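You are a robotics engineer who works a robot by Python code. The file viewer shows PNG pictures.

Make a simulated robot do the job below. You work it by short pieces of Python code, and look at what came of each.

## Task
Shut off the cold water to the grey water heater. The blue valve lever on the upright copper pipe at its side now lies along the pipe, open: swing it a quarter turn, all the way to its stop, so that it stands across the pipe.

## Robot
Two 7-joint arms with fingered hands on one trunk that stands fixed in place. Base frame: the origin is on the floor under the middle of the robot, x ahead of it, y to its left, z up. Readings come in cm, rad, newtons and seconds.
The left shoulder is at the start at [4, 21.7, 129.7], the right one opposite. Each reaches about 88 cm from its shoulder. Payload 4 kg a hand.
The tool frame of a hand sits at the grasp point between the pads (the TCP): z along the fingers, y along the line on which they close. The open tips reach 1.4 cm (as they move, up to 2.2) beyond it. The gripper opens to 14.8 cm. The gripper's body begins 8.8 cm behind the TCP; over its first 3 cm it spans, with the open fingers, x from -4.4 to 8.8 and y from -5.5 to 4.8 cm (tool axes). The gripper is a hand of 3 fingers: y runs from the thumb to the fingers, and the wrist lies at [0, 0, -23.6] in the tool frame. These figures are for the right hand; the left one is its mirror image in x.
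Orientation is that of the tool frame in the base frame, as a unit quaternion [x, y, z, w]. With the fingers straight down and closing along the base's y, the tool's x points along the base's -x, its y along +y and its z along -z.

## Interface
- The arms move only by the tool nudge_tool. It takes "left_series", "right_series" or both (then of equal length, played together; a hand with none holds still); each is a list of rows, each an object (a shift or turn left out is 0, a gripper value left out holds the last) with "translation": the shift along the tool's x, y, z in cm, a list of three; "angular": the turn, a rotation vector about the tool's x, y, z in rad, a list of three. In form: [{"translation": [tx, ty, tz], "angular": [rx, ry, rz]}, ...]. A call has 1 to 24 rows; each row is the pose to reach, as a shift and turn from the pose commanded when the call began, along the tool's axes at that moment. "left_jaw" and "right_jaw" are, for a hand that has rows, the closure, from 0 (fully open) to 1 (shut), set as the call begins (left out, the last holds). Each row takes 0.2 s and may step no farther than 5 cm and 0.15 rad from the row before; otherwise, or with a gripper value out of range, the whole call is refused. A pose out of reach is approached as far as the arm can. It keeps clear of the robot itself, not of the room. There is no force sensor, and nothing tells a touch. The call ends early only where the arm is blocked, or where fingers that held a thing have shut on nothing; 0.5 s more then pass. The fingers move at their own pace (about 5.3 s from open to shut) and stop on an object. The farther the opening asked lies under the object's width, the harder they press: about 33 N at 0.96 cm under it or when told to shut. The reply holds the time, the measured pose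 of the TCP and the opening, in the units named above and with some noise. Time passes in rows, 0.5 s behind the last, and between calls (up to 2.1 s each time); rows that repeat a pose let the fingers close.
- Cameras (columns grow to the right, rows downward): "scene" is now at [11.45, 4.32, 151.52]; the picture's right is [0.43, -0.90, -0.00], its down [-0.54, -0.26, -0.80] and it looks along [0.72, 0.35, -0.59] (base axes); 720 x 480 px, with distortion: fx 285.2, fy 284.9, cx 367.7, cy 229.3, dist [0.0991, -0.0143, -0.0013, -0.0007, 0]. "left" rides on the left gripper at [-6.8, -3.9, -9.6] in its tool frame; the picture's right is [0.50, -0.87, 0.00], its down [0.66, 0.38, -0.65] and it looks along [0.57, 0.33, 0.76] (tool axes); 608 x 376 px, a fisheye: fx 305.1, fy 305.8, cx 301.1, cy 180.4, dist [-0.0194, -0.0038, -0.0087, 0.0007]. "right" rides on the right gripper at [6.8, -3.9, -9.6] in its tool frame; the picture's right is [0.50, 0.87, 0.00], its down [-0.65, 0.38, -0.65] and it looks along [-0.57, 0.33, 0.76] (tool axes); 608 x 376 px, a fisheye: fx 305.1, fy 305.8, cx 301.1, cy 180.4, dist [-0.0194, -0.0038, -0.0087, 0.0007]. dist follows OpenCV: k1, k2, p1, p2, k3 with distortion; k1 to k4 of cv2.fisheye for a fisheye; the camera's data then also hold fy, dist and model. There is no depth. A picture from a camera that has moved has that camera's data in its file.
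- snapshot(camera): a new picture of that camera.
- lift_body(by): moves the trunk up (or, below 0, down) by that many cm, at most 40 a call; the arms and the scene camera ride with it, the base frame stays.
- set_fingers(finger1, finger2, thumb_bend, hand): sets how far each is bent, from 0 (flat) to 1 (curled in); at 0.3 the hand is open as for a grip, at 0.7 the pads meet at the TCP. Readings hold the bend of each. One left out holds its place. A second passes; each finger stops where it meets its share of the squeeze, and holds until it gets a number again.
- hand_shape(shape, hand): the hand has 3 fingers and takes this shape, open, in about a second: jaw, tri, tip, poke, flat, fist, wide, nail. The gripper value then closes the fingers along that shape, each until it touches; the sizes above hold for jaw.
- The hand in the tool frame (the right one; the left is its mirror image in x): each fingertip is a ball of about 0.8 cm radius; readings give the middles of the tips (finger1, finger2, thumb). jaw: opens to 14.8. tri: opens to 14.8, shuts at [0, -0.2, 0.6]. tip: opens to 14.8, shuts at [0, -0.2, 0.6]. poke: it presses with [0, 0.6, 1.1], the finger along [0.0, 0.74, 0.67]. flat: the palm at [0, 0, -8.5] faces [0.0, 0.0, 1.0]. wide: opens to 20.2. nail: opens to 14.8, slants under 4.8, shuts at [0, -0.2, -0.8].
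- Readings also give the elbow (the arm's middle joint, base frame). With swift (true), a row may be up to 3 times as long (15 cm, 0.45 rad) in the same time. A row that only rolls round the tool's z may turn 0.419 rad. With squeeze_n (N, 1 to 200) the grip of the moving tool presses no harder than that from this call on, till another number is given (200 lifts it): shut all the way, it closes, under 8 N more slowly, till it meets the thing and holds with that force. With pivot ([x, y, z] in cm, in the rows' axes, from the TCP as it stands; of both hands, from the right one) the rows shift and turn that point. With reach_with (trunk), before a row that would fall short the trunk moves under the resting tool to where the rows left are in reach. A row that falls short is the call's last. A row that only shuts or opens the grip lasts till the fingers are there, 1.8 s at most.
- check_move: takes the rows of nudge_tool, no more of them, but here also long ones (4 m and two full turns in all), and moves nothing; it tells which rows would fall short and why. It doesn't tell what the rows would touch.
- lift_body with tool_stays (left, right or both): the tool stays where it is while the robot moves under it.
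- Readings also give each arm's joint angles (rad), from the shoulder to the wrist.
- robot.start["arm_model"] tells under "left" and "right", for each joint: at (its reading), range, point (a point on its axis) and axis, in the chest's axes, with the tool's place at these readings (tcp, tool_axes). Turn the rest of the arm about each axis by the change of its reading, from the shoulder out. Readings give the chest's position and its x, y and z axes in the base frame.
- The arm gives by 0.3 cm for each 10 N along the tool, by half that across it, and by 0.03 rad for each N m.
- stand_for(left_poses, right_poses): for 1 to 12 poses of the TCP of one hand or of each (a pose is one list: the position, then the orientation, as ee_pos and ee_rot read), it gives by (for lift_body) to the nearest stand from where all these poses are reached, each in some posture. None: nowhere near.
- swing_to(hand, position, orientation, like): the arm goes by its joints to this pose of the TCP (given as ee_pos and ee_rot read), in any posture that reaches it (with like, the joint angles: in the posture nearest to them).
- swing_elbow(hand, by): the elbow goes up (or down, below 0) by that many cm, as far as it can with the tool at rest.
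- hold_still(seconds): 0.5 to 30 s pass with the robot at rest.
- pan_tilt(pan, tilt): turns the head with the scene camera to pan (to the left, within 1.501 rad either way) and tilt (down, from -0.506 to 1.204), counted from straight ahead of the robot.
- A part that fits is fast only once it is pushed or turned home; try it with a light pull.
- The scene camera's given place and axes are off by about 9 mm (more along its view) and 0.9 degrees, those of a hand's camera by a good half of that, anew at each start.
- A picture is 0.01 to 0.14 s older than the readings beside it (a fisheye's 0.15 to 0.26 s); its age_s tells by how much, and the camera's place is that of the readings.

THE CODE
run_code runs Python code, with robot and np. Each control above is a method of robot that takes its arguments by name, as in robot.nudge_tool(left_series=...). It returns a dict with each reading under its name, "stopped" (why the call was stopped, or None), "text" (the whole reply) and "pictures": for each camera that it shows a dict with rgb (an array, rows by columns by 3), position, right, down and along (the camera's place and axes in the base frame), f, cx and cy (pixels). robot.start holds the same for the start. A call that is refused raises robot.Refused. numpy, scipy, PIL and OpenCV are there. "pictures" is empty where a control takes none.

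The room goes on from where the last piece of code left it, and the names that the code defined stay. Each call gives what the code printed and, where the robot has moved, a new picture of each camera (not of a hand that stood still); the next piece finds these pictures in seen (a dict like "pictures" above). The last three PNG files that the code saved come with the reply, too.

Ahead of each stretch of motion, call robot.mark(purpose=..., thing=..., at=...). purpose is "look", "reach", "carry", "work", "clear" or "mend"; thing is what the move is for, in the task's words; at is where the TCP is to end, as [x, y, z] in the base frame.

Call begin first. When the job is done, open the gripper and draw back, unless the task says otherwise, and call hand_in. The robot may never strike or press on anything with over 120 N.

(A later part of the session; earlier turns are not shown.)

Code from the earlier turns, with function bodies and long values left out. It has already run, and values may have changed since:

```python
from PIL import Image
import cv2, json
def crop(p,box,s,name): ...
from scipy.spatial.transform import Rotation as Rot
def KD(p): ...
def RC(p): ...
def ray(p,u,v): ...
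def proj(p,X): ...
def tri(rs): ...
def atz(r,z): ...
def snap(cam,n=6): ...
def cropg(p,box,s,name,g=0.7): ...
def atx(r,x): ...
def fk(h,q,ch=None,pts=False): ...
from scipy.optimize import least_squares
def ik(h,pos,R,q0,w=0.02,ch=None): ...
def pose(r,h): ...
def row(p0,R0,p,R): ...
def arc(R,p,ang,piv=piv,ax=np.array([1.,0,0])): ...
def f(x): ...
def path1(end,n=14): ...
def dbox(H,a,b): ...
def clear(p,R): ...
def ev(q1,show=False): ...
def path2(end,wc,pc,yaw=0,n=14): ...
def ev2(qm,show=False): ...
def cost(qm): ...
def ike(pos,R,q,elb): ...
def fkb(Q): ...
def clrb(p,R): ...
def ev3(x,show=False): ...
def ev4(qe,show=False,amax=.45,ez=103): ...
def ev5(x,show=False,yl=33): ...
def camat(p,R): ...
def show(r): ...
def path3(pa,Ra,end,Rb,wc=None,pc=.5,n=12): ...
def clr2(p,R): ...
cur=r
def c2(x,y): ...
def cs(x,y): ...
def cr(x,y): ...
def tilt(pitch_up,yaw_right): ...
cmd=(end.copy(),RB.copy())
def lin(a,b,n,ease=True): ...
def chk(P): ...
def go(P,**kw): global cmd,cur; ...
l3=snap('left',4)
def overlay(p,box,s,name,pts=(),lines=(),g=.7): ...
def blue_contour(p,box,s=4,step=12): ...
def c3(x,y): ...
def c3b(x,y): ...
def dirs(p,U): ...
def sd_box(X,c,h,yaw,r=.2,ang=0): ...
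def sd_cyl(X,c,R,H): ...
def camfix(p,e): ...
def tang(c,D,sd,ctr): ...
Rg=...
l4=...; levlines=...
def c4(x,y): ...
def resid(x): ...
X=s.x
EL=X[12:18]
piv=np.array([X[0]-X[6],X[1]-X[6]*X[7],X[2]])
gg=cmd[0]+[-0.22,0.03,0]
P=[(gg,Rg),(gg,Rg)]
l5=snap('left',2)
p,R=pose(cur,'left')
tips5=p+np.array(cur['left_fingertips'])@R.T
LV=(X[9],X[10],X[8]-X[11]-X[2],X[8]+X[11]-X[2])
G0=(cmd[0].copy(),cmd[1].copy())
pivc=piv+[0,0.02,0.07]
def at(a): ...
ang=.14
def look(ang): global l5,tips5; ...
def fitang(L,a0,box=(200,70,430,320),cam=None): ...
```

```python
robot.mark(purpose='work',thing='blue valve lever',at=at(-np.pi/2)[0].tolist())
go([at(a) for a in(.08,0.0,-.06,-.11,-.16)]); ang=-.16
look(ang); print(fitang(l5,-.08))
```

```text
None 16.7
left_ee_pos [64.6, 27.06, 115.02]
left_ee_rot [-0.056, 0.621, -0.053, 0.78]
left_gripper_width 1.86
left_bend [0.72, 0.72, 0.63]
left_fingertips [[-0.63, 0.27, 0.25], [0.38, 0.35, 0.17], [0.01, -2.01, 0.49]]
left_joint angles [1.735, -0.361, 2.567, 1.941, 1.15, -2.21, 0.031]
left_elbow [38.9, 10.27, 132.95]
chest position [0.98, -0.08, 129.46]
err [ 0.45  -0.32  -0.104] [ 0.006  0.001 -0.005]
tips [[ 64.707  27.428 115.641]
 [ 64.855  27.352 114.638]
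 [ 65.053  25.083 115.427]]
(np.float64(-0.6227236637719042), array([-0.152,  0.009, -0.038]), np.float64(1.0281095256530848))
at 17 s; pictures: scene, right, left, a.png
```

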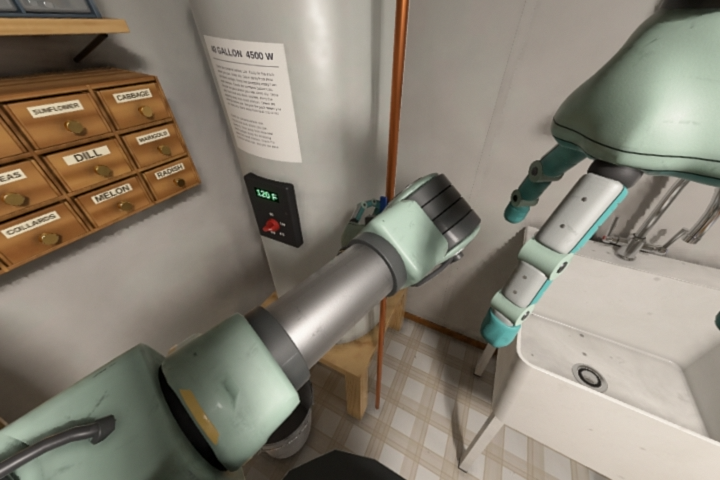

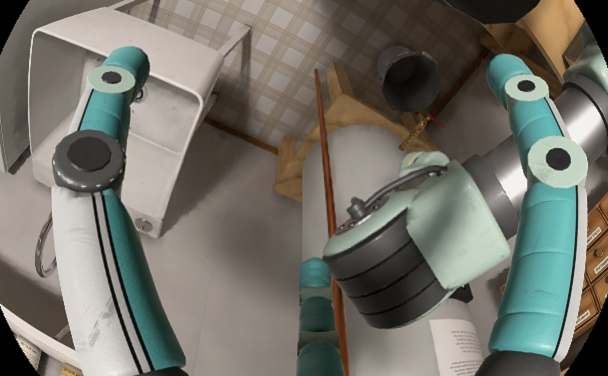

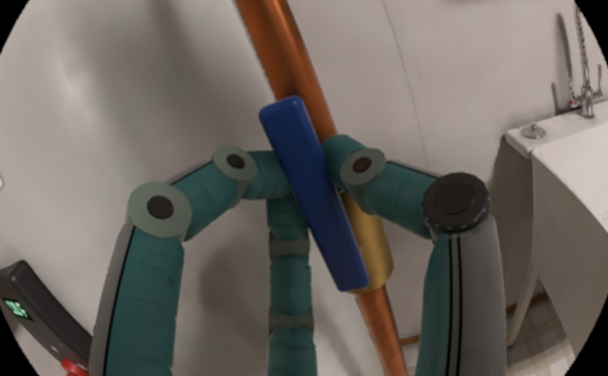

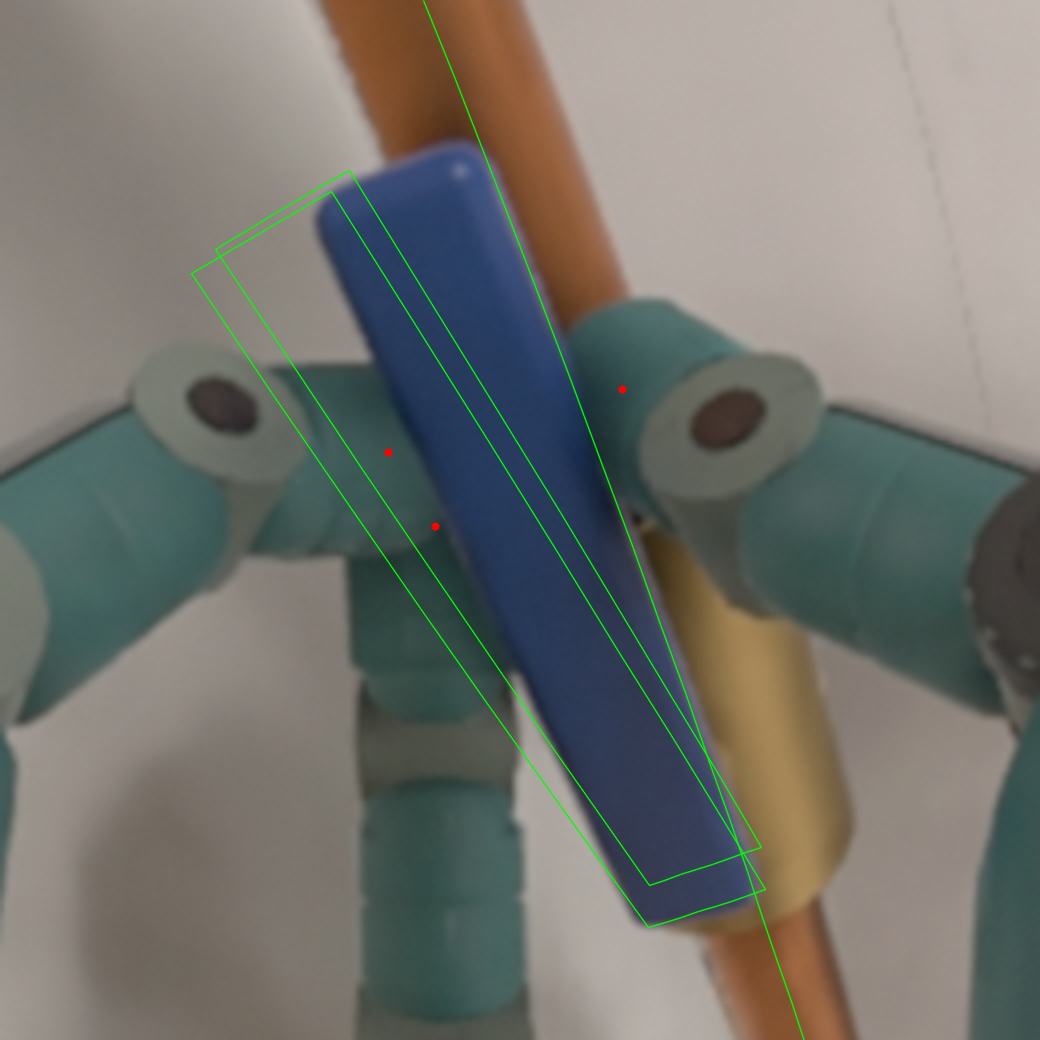

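```python
from scipy.ndimage import map_coordinates as mc, gaussian_filter1d as gf
def edge_pts(L,U,chan,w=7):
    a=L['rgb'].astype(float); im=chan(a); out=[]
    T=np.gradient(U,axis=0);T/=np.linalg.norm(T,axis=1)[:,None]
    for u,t in zip(U,T):
        if not(8<u[0]<600 and 8<u[1]<368): continue
        n=np.array([t[1],-t[0]]);d=np.linspace(-w,w,20*w+1);pts=u+d[:,None]*n
        v=np.abs(gf(mc(im,[pts[:,1],pts[:,0]],order=1),10,order=1));out.append(pts[np.argmax(v)])
    return np.array(out)
def lever_mask_pts(L,box=(120,20,520,370)):
    B=blue_contour(L,box,step=10); a=L['rgb'].astype(float)
    teal=((a[...,1]-a[...,0]>15)&(a[...,2]-a[...,1]<14)).astype(np.uint8); teal=cv2.dilate(cv2.erode(teal,np.ones((2,2),np.uint8)),np.ones((13,13),np.uint8))
    return B[teal[B[:,1].round().astype(int),B[:,0].round().astype(int)]==0]
def fitang2(L,a0,draw=None):
    C=camfix(L,EL); v=np.r_[X[:2]-C['position'][:2],0];v/=np.linalg.norm(v);n=np.array([-v[1],v[0],0]);PP=[]
    for sg in(1,-1):
        for z0,z1 in((119,128),(88,103)):
            U=proj(C,np.linspace([X[0],X[1],z0],[X[0],X[1],z1],16)+sg*X[5]*n); e=edge_pts(L,U,lambda a:a[...,2])
            if len(e): PP.append(e)
    PP=np.concatenate(PP);B=lever_mask_pts(L);D=dirs(L,B);DP=dirs(L,PP);bc=X[:3]
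    def f(x):
        Q=Rot.from_rotvec([x[0],0,0]).as_matrix();Cc=camfix(C,x[1:])
        sdv=lambda Y:sd_box((Y-piv)@Q,np.array([0,0,X[8]-X[2]]),X[9:12],0)
        W=DP@RC(Cc).T;o=bc-Cc['position'];dp=np.abs(o[0]*W[:,1]-o[1]*W[:,0])/np.linalg.norm(W[:,:2],axis=1)-X[5]
        return np.r_[tang(Cc,D,sdv,piv+Q@[0,0,4])/.03,dp/.04,x[1:]/np.array([.15,.15,.15,.005,.005,.005])]
    s=least_squares(f,np.r_[a0,np.zeros(6)],loss='soft_l1',x_scale=[.1,1,1,1,.03,.03,.03])
    s=least_squares(f,s.x,loss='cauchy',x_scale=[.1,1,1,1,.03,.03,.03])
    if draw:
        im=cv2.resize(L['rgb'],None,fx=2,fy=2)
        for u in np.r_[B,PP]: cv2.circle(im,tuple(int(v) for v in (u*2+1)),1,(0,255,0),-1)
        Image.fromarray(im).save(draw)
    return round(np.degrees(s.x[0]),2),s.x[1:],round(np.median(np.abs(s.fun)),2)
print(fitang2(l3,0)); print(fitang2(l4,0)); print(fitang2(l5,0,'a.png')); print(fitang2(seen['left'],0))
```

```text
Traceback (most recent call last):
  File "code32", line 34, in <module>
    print(fitang2(l3,0)); print(fitang2(l4,0)); print(fitang2(l5,0,'a.png')); print(fitang2(seen['left'],0))
          ~~~~~~~^^^^^^
  File "code32", line 27, in fitang2
    s=least_squares(f,np.r_[a0,np.zeros(6)],loss='soft_l1',x_scale=[.1,1,1,1,.03,.03,.03])
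  File "code32", line 26, in f
    return np.r_[tang(Cc,D,sdv,piv+Q@[0,0,4])/.03,dp/.04,x[1:]/np.array([.15,.15,.15,.005,.005,.005])]
                 ~~~~^^^^^^^^^^^^^^^^^^^^^^^^
  File "code25", line 33, in tang
    W=D@RC(c).T;t0=np.linalg.norm(ctr-c['position']);t=np.linspace(t0-7,t0+7,400)
      ~^~~~~~~~
ValueError: matmul: Input operand 1 has a mismatch in its core dimension 0, with gufunc signature (n?,k),(k,m?)->(n?,m?) (size 3 is different from 0)
at 17 s; pictures: none, as the robot has not moved
```

```python
print(l5['rgb'][150,300],l5['rgb'][150,335],l5['rgb'][230,290])
def lever_mask_pts(L):
    a=cv2.GaussianBlur(L['rgb'].astype(np.float32),(0,0),.6); b=a[...,2]-a[...,1]
    m=cv2.resize(b,None,fx=4,fy=4,interpolation=cv2.INTER_CUBIC)>12
    cn=max(cv2.findContours(m.astype(np.uint8),cv2.RETR_EXTERNAL,cv2.CHAIN_APPROX_NONE)[0],key=len)[:,0].astype(float); cn=(cn+.5)/4-.5
    out=[];n=len(cn);c=cn.mean(0);tl=a[...,1]-a[...,0]
    for i in range(0,n,12):
        t=cn[(i+8)%n]-cn[i-8];t/=np.linalg.norm(t);nn=np.array([t[1],-t[0]]); nn*=np.sign(nn@(cn[i]-c))
        o=cn[i]+5*nn
        if mc(tl,[[o[1]],[o[0]]],order=1)[0]>4: continue
        d=np.linspace(-3,3,61);pts=cn[i]+d[:,None]*nn;v=mc(a[...,0],[pts[:,1],pts[:,0]],order=1,mode='nearest')
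        if v[-1]-v[0]<15: continue
        out.append(pts[np.argmax(v>(v[0]+v[-1])/2)])
    return np.array(out)
print(fitang2(l3,0)); print(fitang2(l4,0)); print(fitang2(l5,0,'a.png')); print(fitang2(seen['left'],0))
```

```text
[18 32 62] [28 51 51] [27 45 41]
(np.float64(0.0), array([-0.187,  0.096, -0.098, -0.005, -0.001, -0.002]), np.float64(0.27))
(np.float64(0.11), array([ 0.062, -0.204,  0.051, -0.014, -0.003, -0.002]), np.float64(0.19))
(np.float64(-0.64), array([ 0.16 ,  0.078, -0.027,  0.016, -0.01 , -0.002]), np.float64(0.54))
(np.float64(-0.64), array([ 0.159,  0.038, -0.012,  0.013, -0.01 , -0.002]), np.float64(0.52))
at 17 s; pictures: a.png
```

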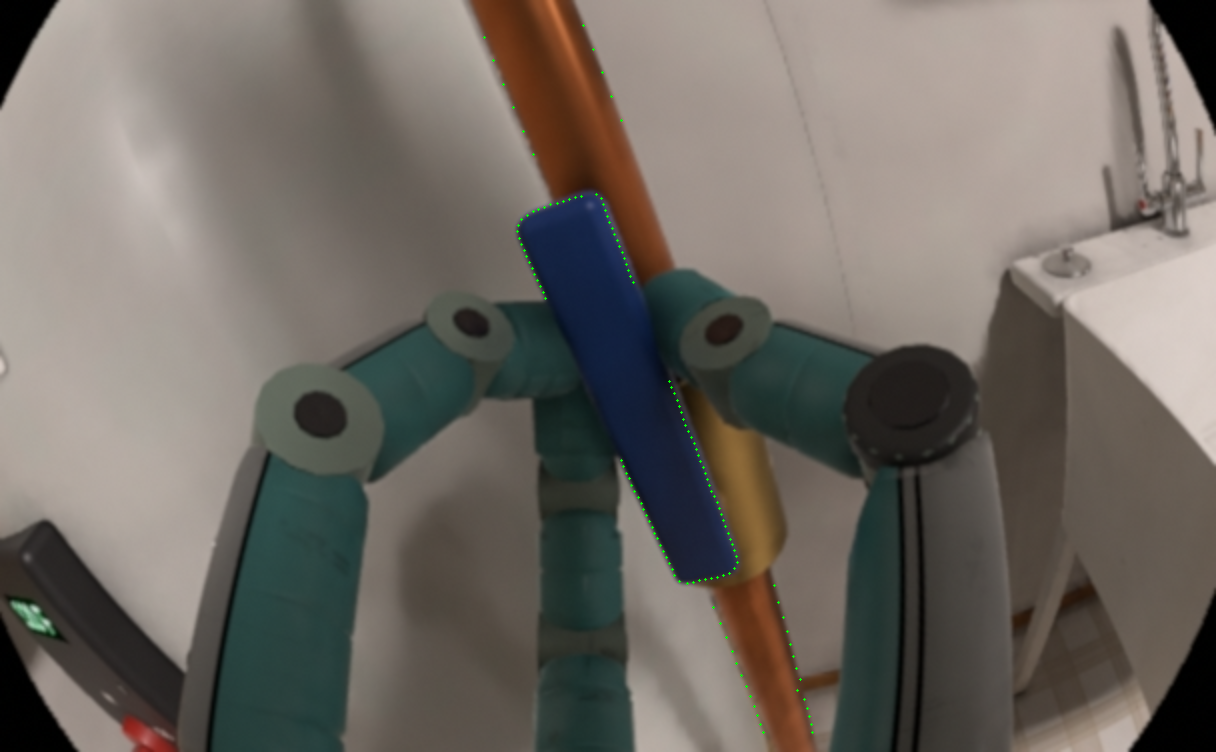

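```python
def at(a,back=0):
    p,R=arc(G0[1],G0[0],a,pivc); return p-[back,0,0],R
robot.mark(purpose='work',thing='blue valve lever',at=at(-np.pi/2)[0].tolist())
go([at(-.19,.05),at(-.23,.1),at(-.27,.15)]); ang=-.27
look(ang); print(fitang2(l5,-.05))
```

```text
None 17.9
left_ee_pos [64.66, 27.51, 115.04]
left_ee_rot [-0.099, 0.618, -0.086, 0.775]
left_gripper_width 1.82
left_bend [0.71, 0.72, 0.63]
left_fingertips [[-0.66, 0.26, 0.23], [0.38, 0.35, 0.17], [0.01, -2.01, 0.49]]
left_joint angles [1.73, -0.365, 2.564, 1.937, 1.15, -2.175, 0.124]
left_elbow [38.86, 10.29, 132.68]
chest position [0.99, -0.04, 129.7]
err [ 0.66  -0.433  0.09 ] [ 0.007  0.003 -0.003]
tips [[ 64.741  27.941 115.643]
 [ 64.914  27.759 114.628]
 [ 65.118  25.59  115.659]]
(np.float64(-7.38), array([ 0.152, -0.092,  0.037, -0.001, -0.012,  0.002]), np.float64(0.44))
at 18 s; pictures: scene, left, a.png
```

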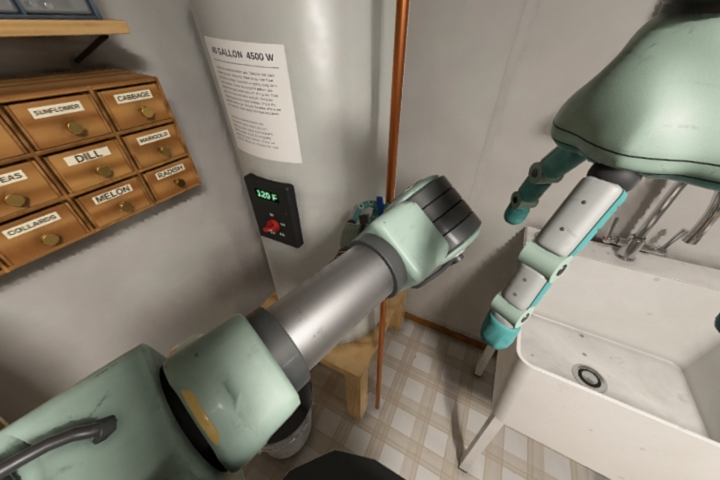

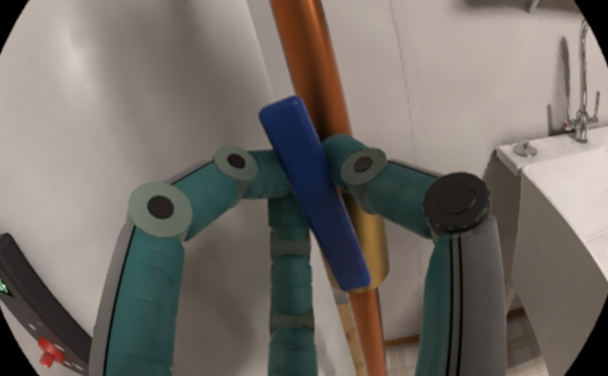

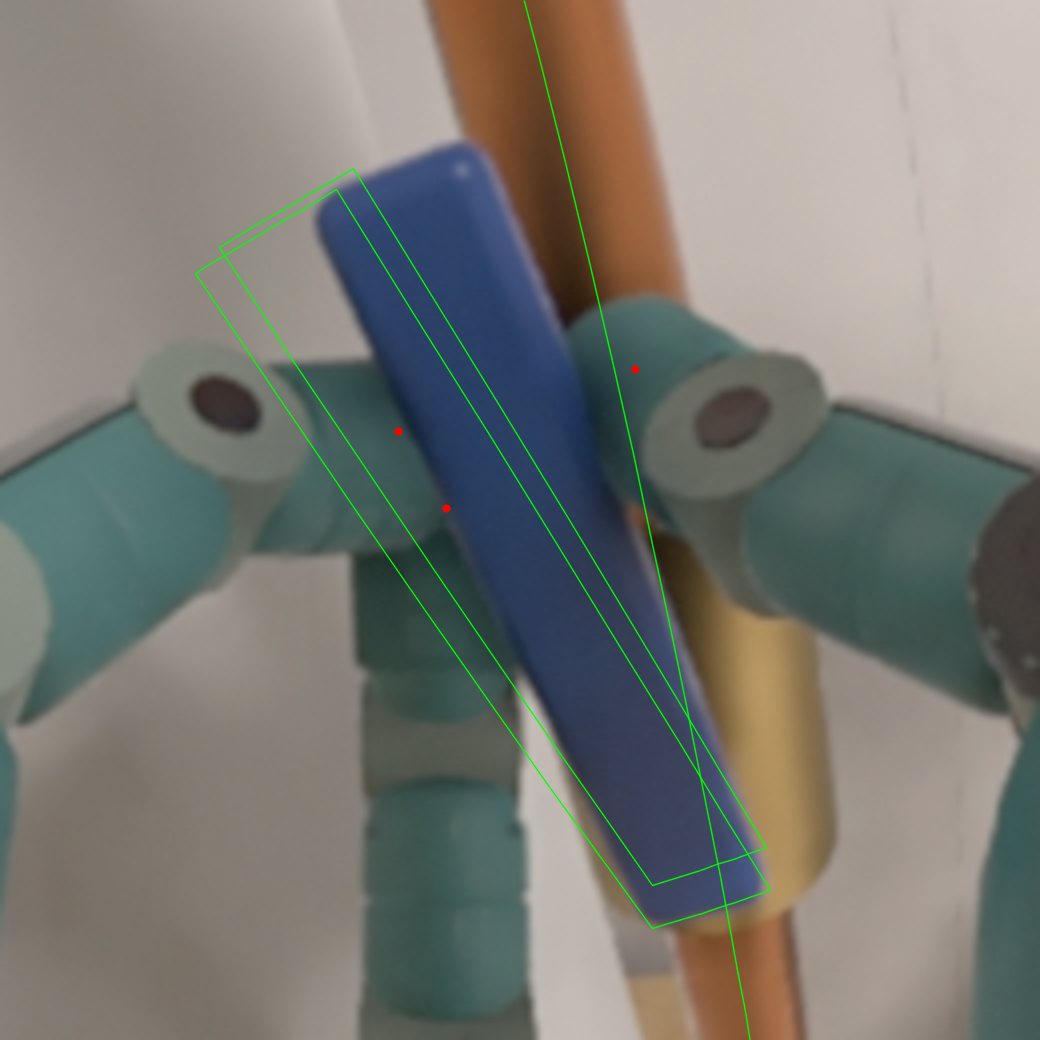

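```python
n=22; ss=np.arange(1,n+1)/n; ss=0.45*ss+0.55*ss*ss*(3-2*ss)
a_end=-1.745
P=[at(ang+(a_end-ang)*s,0.15-0.3*min(1,s*4)) for s in ss]
c=chk(P+[at(-1.82,-.15)]); print(c)
if c.startswith('every'):
    robot.mark(purpose='work',thing='blue valve lever',at=P[-1][0].tolist())
    go(P); ang=a_end; look(-np.pi/2); print(fitang2(l5,-1.55,'b.png'))
```

```text
every row is in reach
None 22.7
left_ee_pos [65.22, 31.13, 109.16]
left_ee_rot [0.592, -0.401, 0.478, -0.51]
left_gripper_width 1.79
left_bend [0.72, 0.74, 0.64]
left_fingertips [[-0.75, -0.02, 0.32], [0.21, 0.09, 0.05], [0.03, -1.62, 0.43]]
left_joint angles [1.717, -0.38, 2.557, 1.909, 0.915, -1.707, 1.323]
left_elbow [38.39, 9.44, 132.77]
chest position [0.88, -0.12, 129.83]
err [ 0.92  -0.127  0.61 ] [ 0.015 -0.005 -0.003]
tips [[ 65.366  31.926 109.055]
 [ 65.316  30.925 109.103]
 [ 65.625  31.452 110.754]]
(np.float64(-94.23), array([-1.875, -0.375,  0.28 , -0.01 ,  0.122, -0.006]), np.float64(0.79))
at 23 s; pictures: scene, left, a.png, b.png
```

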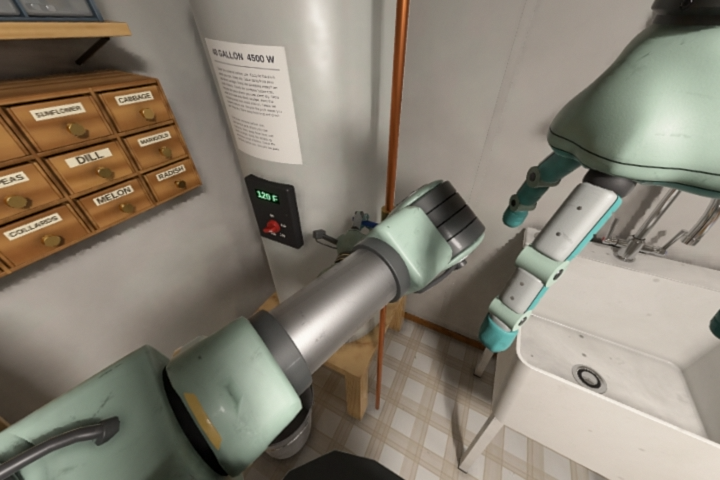

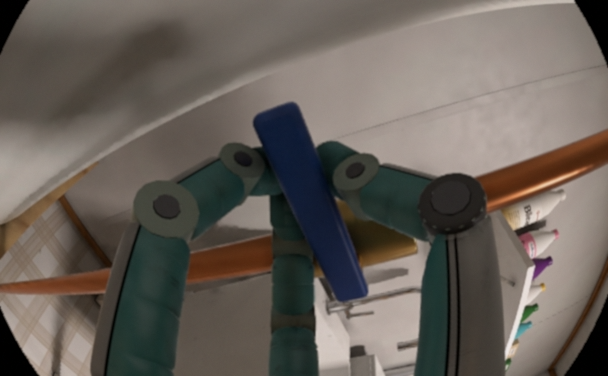

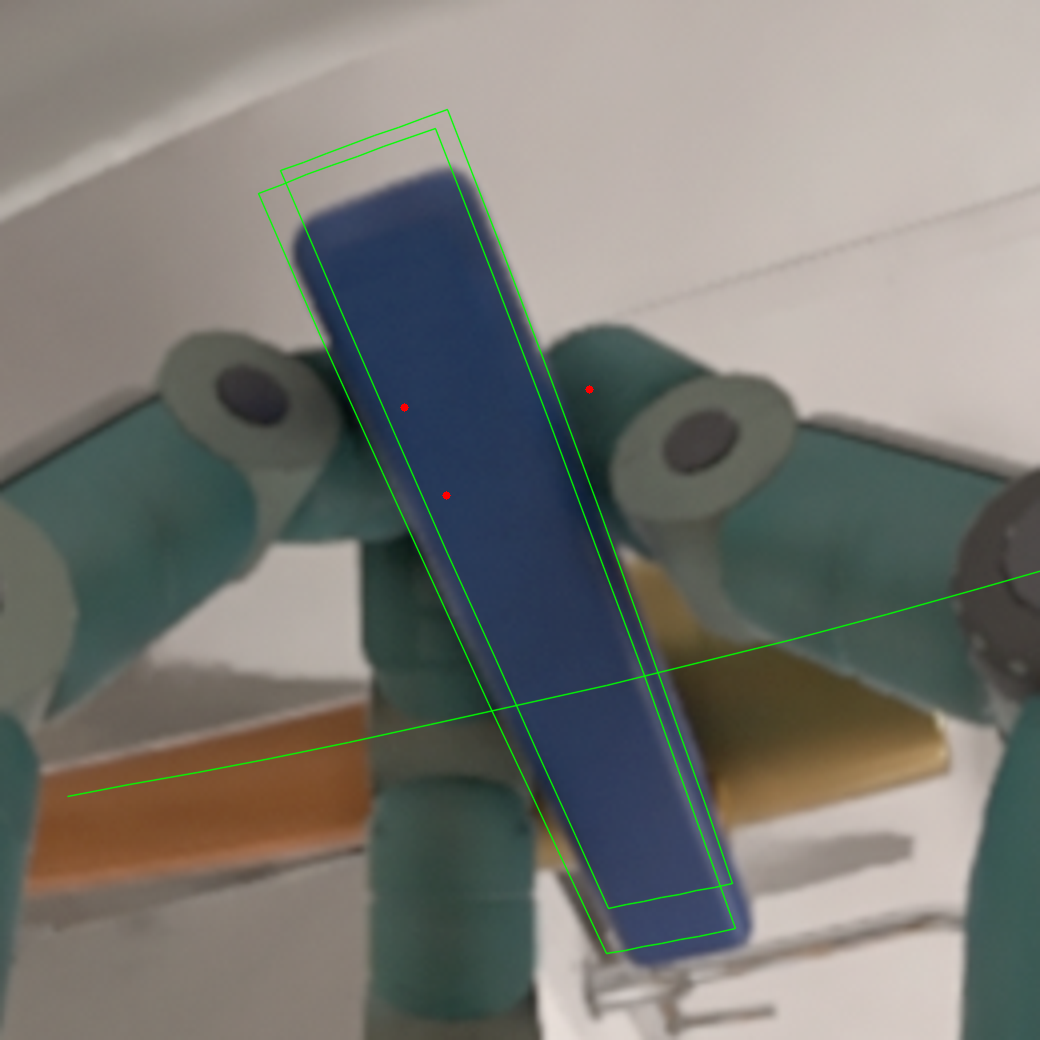

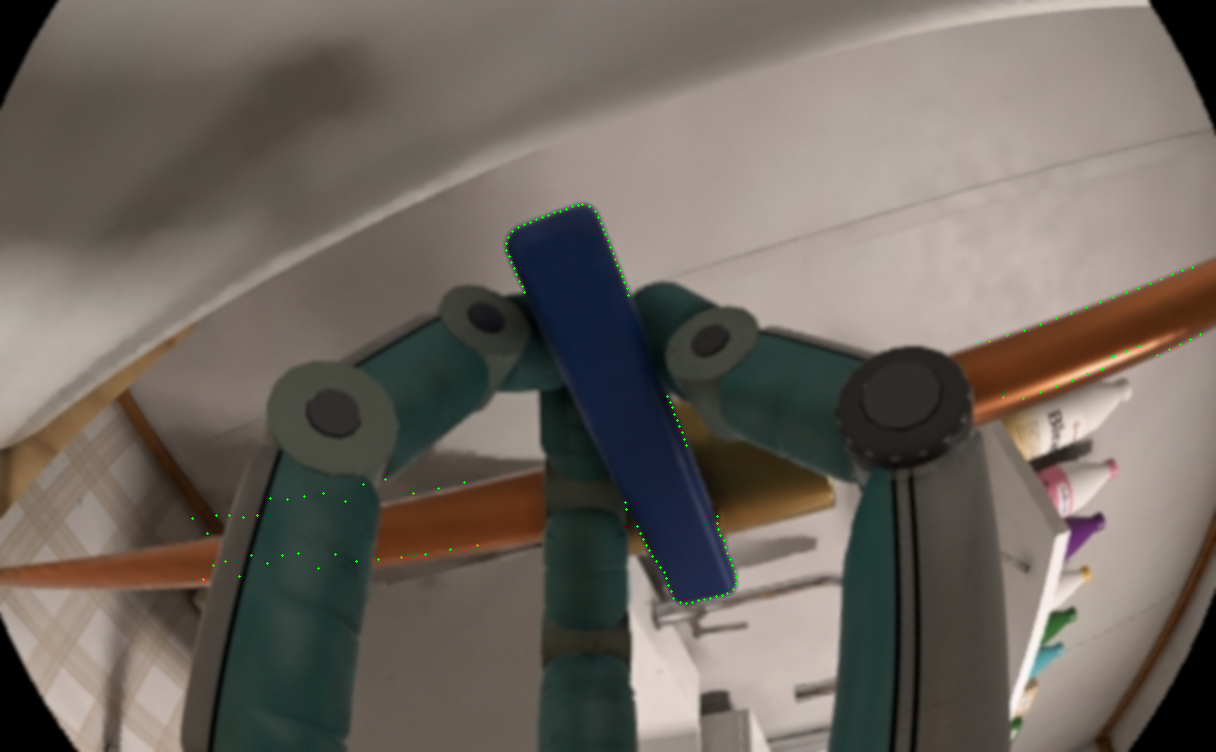

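```python
def pipe_pts(L):
    a=cv2.GaussianBlur(L['rgb'].astype(np.float32),(0,0),.6); b=(a[...,0]-a[...,1])/(a[...,0]+10)
    m=cv2.resize(b,None,fx=4,fy=4,interpolation=cv2.INTER_CUBIC)>.2; out=[];C=camfix(L,EL);tl=a[...,1]-a[...,0]
    for cn in cv2.findContours(m.astype(np.uint8),cv2.RETR_EXTERNAL,cv2.CHAIN_APPROX_NONE)[0]:
        if len(cn)<300: continue
        cn=(cn[:,0].astype(float)+.5)/4-.5;n=len(cn)
        for i in range(0,n,20):
            u=cn[i]
            if not(25<u[0]<585 and 8<u[1]<368): continue
            o,d=ray(C,*u);t0=((X[:2]-o[:2])@d[:2])/(d[:2]@d[:2]);Y=o+d*t0
            if t0<0 or np.linalg.norm(Y[:2]-X[:2])>1.9 or abs(Y[2]-X[2])<5: continue
            e=np.diff(proj(C,[Y,Y+[0,0,.5]]),axis=0)[0];e/=np.linalg.norm(e)
            t=cn[(i+10)%n]-cn[i-10];t/=np.linalg.norm(t)
            if abs(t@e)<.97: continue
            nn=np.array([e[1],-e[0]]);dd=np.linspace(-3,3,61);pts=u+dd[:,None]*nn;v=mc(a[...,2],[pts[:,1],pts[:,0]],order=1)
            if v[0]>v[-1]: v=v[::-1];pts=pts[::-1]
            if v[-1]-v[0]>25: out.append(pts[np.argmax(v>(v[0]+v[-1])/2)])
    return np.array(out)
def fitang3(L,a0,draw=None):
    C=camfix(L,EL);PP=pipe_pts(L);B=lever_mask_pts(L);D=dirs(L,B);DP=dirs(L,PP);bc=X[:3]
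    def f(x):
        Q=Rot.from_rotvec([x[0],0,0]).as_matrix();Cc=camfix(C,x[1:])
        sdv=lambda Y:sd_box((Y-piv)@Q,np.array([0,0,X[8]-X[2]]),X[9:12],0)
        W=DP@RC(Cc).T;o=bc-Cc['position'];dp=np.abs(o[0]*W[:,1]-o[1]*W[:,0])/np.linalg.norm(W[:,:2],axis=1)-X[5]
        return np.r_[tang(Cc,D,sdv,piv+Q@[0,0,4])/.06,dp/.08,x[1:]/np.array([.2,.2,.2,.004,.004,.004])]
    s=least_squares(f,np.r_[a0,np.zeros(6)],loss='soft_l1',x_scale=[.1,1,1,1,.03,.03,.03])
    if draw:
        im=cv2.resize(L['rgb'],None,fx=2,fy=2)
        for u in np.r_[B,PP]: cv2.circle(im,tuple(int(v) for v in (u*2+1)),1,(0,255,0),-1)
        Image.fromarray(im).save(draw)
    return round(np.degrees(s.x[0]),2),s.x[1:],round(np.median(np.abs(s.fun)),2)
print(fitang3(l4,0)); print(fitang3(l5,-1.57,'a.png'))
```

```text
(np.float64(-0.08), array([ 0.163, -0.054, -0.008, -0.003, -0.012, -0.003]), np.float64(0.14))
(np.float64(-90.1), array([-0.119, -0.289, -0.099,  0.007, -0.007,  0.016]), np.float64(0.35))
at 23 s; pictures: a.png
```

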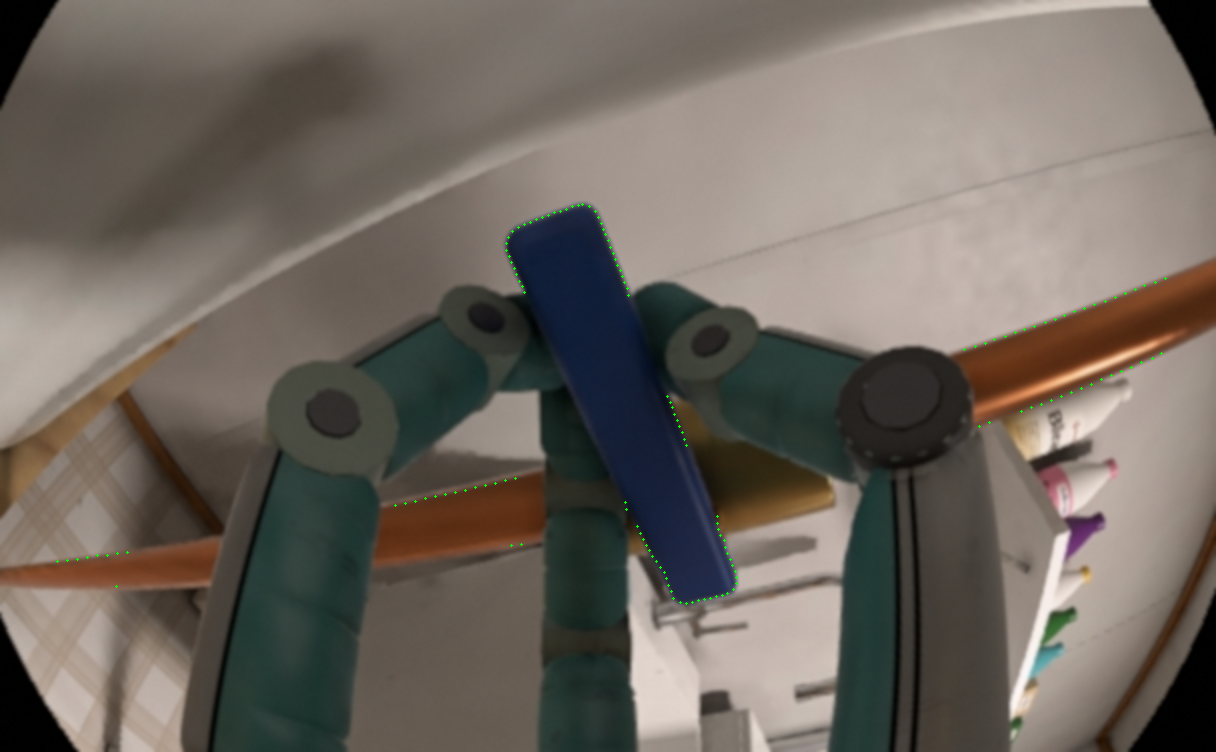

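```python
P=[at(-1.71,-.15),at(-1.68,-.15),at(-1.65,-.12),at(-1.63,-.1),at(-1.61,-.05),at(-1.60,0)]
ret=(np.array([53.0,37.5,111.5]),P[-1][1])
def retreat(a,b,n=12):
    c=a[0]+[-6,0,0];out=[]
    for i in range(1,n+1):
        s=np.sin(i/n*np.pi/2);out.append(((1-s)**2*a[0]+2*s*(1-s)*c+s*s*b[0],b[1]))
    return out
c=chk(P+retreat(P[-1],ret)); print(c)
robot.mark(purpose='clear',thing='blue valve lever',at=ret[0].tolist())
if chk(P).startswith('every'):
    go(P,left_jaw=0.65); look(-np.pi/2); print(fitang3(l5,-1.57))
```

```text
every row is in reach
None 24.5
left_ee_pos [64.16, 31.44, 109.22]
left_ee_rot [0.56, -0.432, 0.449, -0.546]
left_gripper_width 5.19
left_bend [0.56, 0.56, 0.56]
left_fingertips [[-2.93, 1.75, 0.6], [2.88, 1.72, 0.63], [0.0, -3.39, 0.68]]
left_joint angles [1.682, -0.408, 2.515, 1.929, 0.967, -1.74, 1.257]
left_elbow [38.36, 8.94, 131.26]
chest position [0.63, -0.08, 129.9]
err [ 0.01   0.039 -0.093] [-0.001  0.002 -0.002]
tips [[ 64.101  34.375 107.379]
 [ 65.429  28.723 107.59 ]
 [ 64.801  31.695 112.608]]
(np.float64(-89.73), array([-0.149, -0.251, -0.077, -0.005, -0.009,  0.002]), np.float64(0.2))
at 25 s; pictures: scene, left, a.png
```

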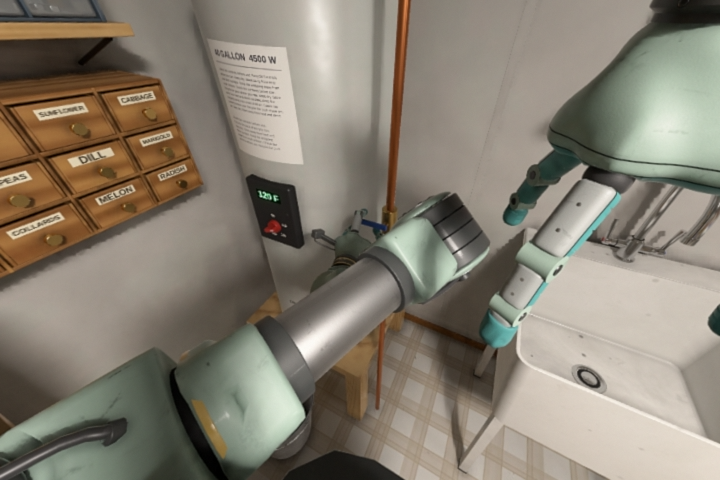

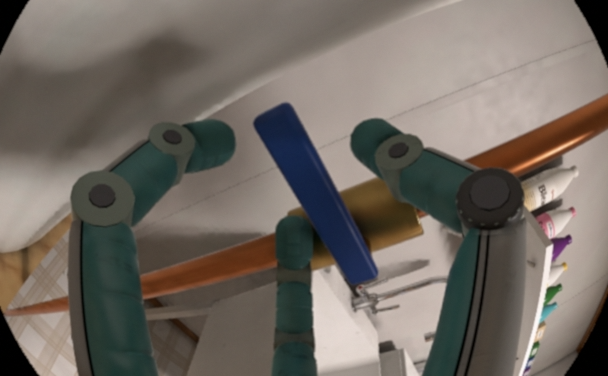

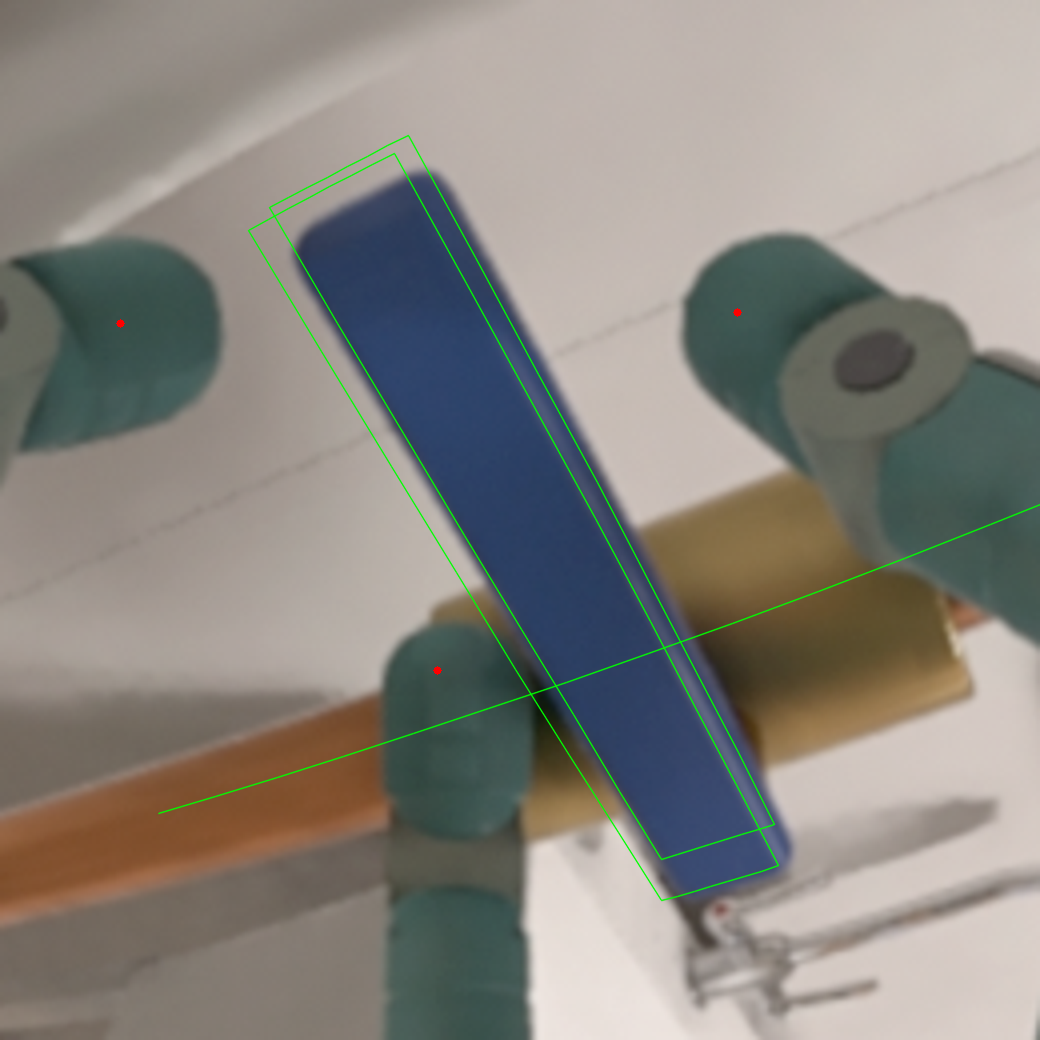

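```python
P=retreat(cmd,ret,14); c=chk(P); print(c)
if c.startswith('every'):
    robot.mark(purpose='clear',thing='blue valve lever',at=ret[0].tolist())
    go(P,left_jaw=0.0)
    l6=snap('left',3); s6=snap('scene',3)
    try: print(fitang3(l6,-1.57,'a.png'))
    except Exception as e: print(e)
    cropg(s6,(335,185,425,255),10,'b.png')
```

```text
every row is in reach
None 27.7
left_ee_pos [53.0, 37.47, 111.44]
left_ee_rot [0.56, -0.432, 0.449, -0.546]
left_gripper_width 14.59
left_bend [0.3, 0.3, 0.31]
left_fingertips [[-7.14, 4.12, 0.64], [7.07, 4.13, 0.55], [0.03, -8.09, 0.6]]
left_joint angles [1.623, -0.29, 2.419, 2.29, 1.264, -2.391, 1.841]
left_elbow [39.51, 13.19, 129.3]
chest position [0.61, 0.08, 129.64]
err [ 0.   -0.03 -0.06] [-0.001  0.002 -0.002]
tips [[ 52.055  44.443 107.099]
 [ 55.143  30.58  107.532]
 [ 53.539  37.821 119.527]]
(np.float64(-90.22), array([-0.11 , -0.234, -0.184,  0.   , -0.   , -0.003]), np.float64(0.14))
at 28 s; pictures: scene, left, a.png, b.png
```

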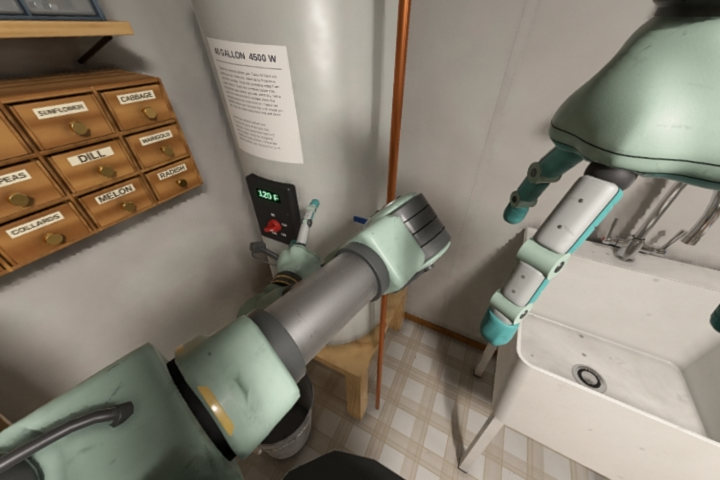

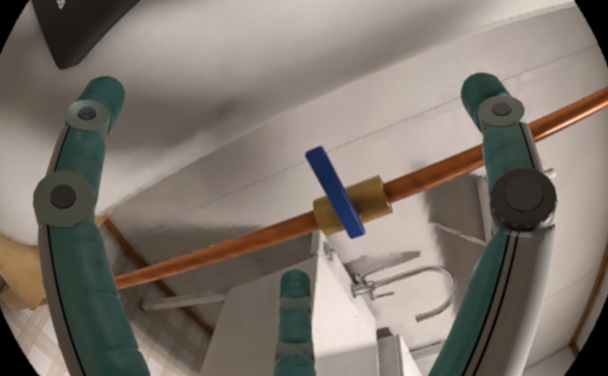

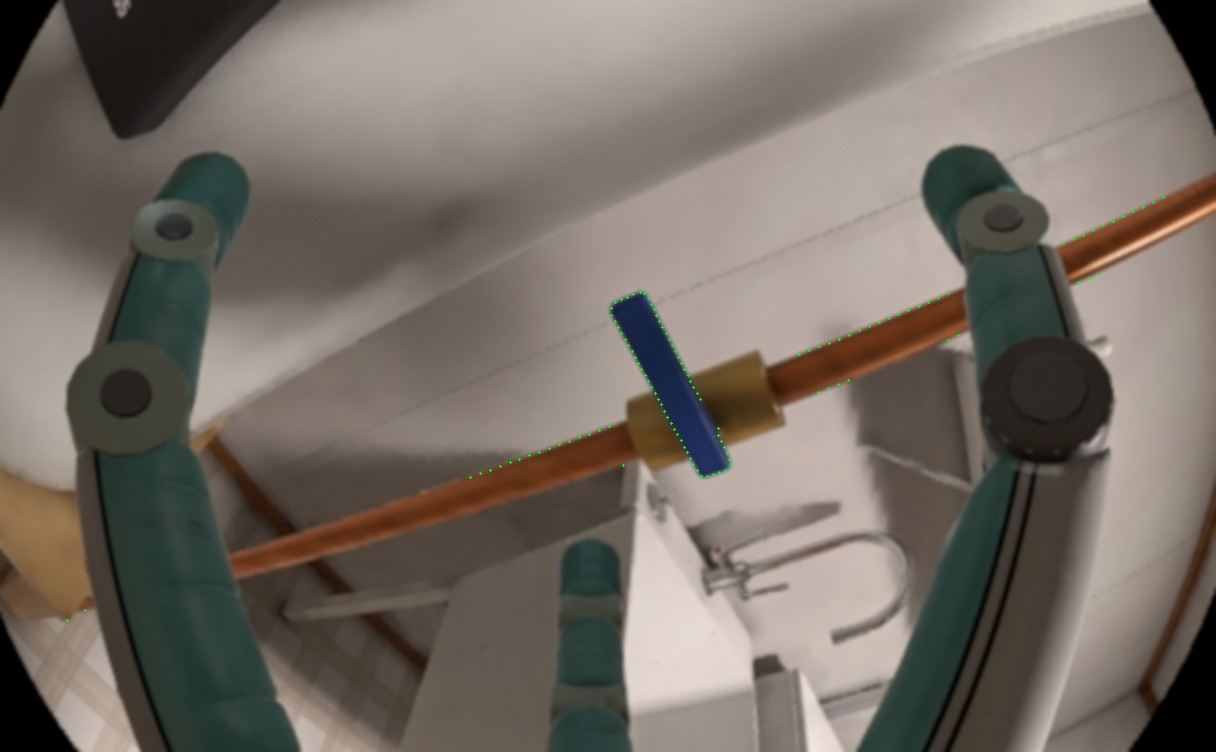

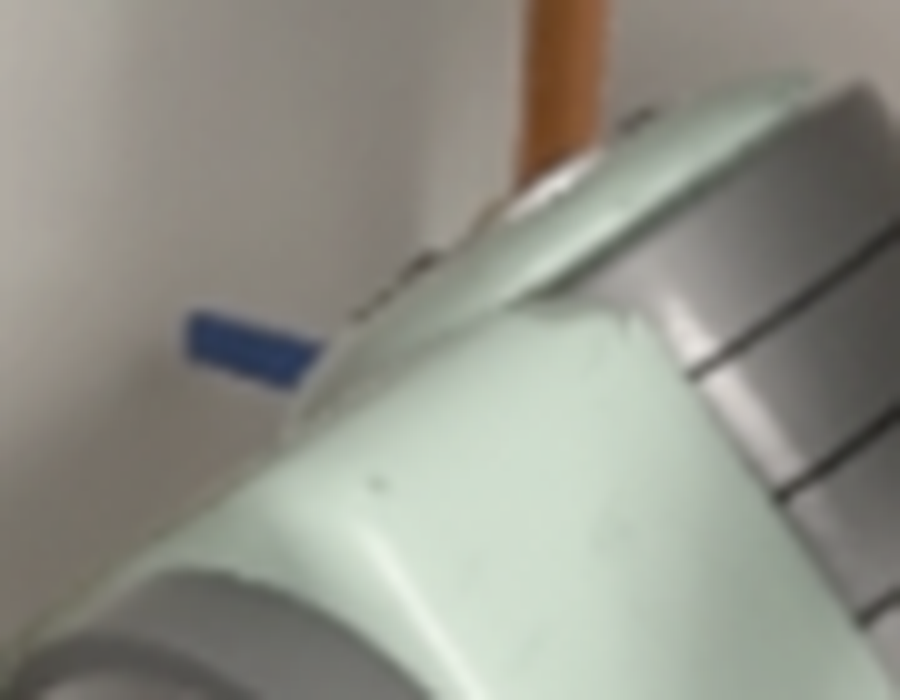

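Request:
hand_in()

```text
Handed in.
```

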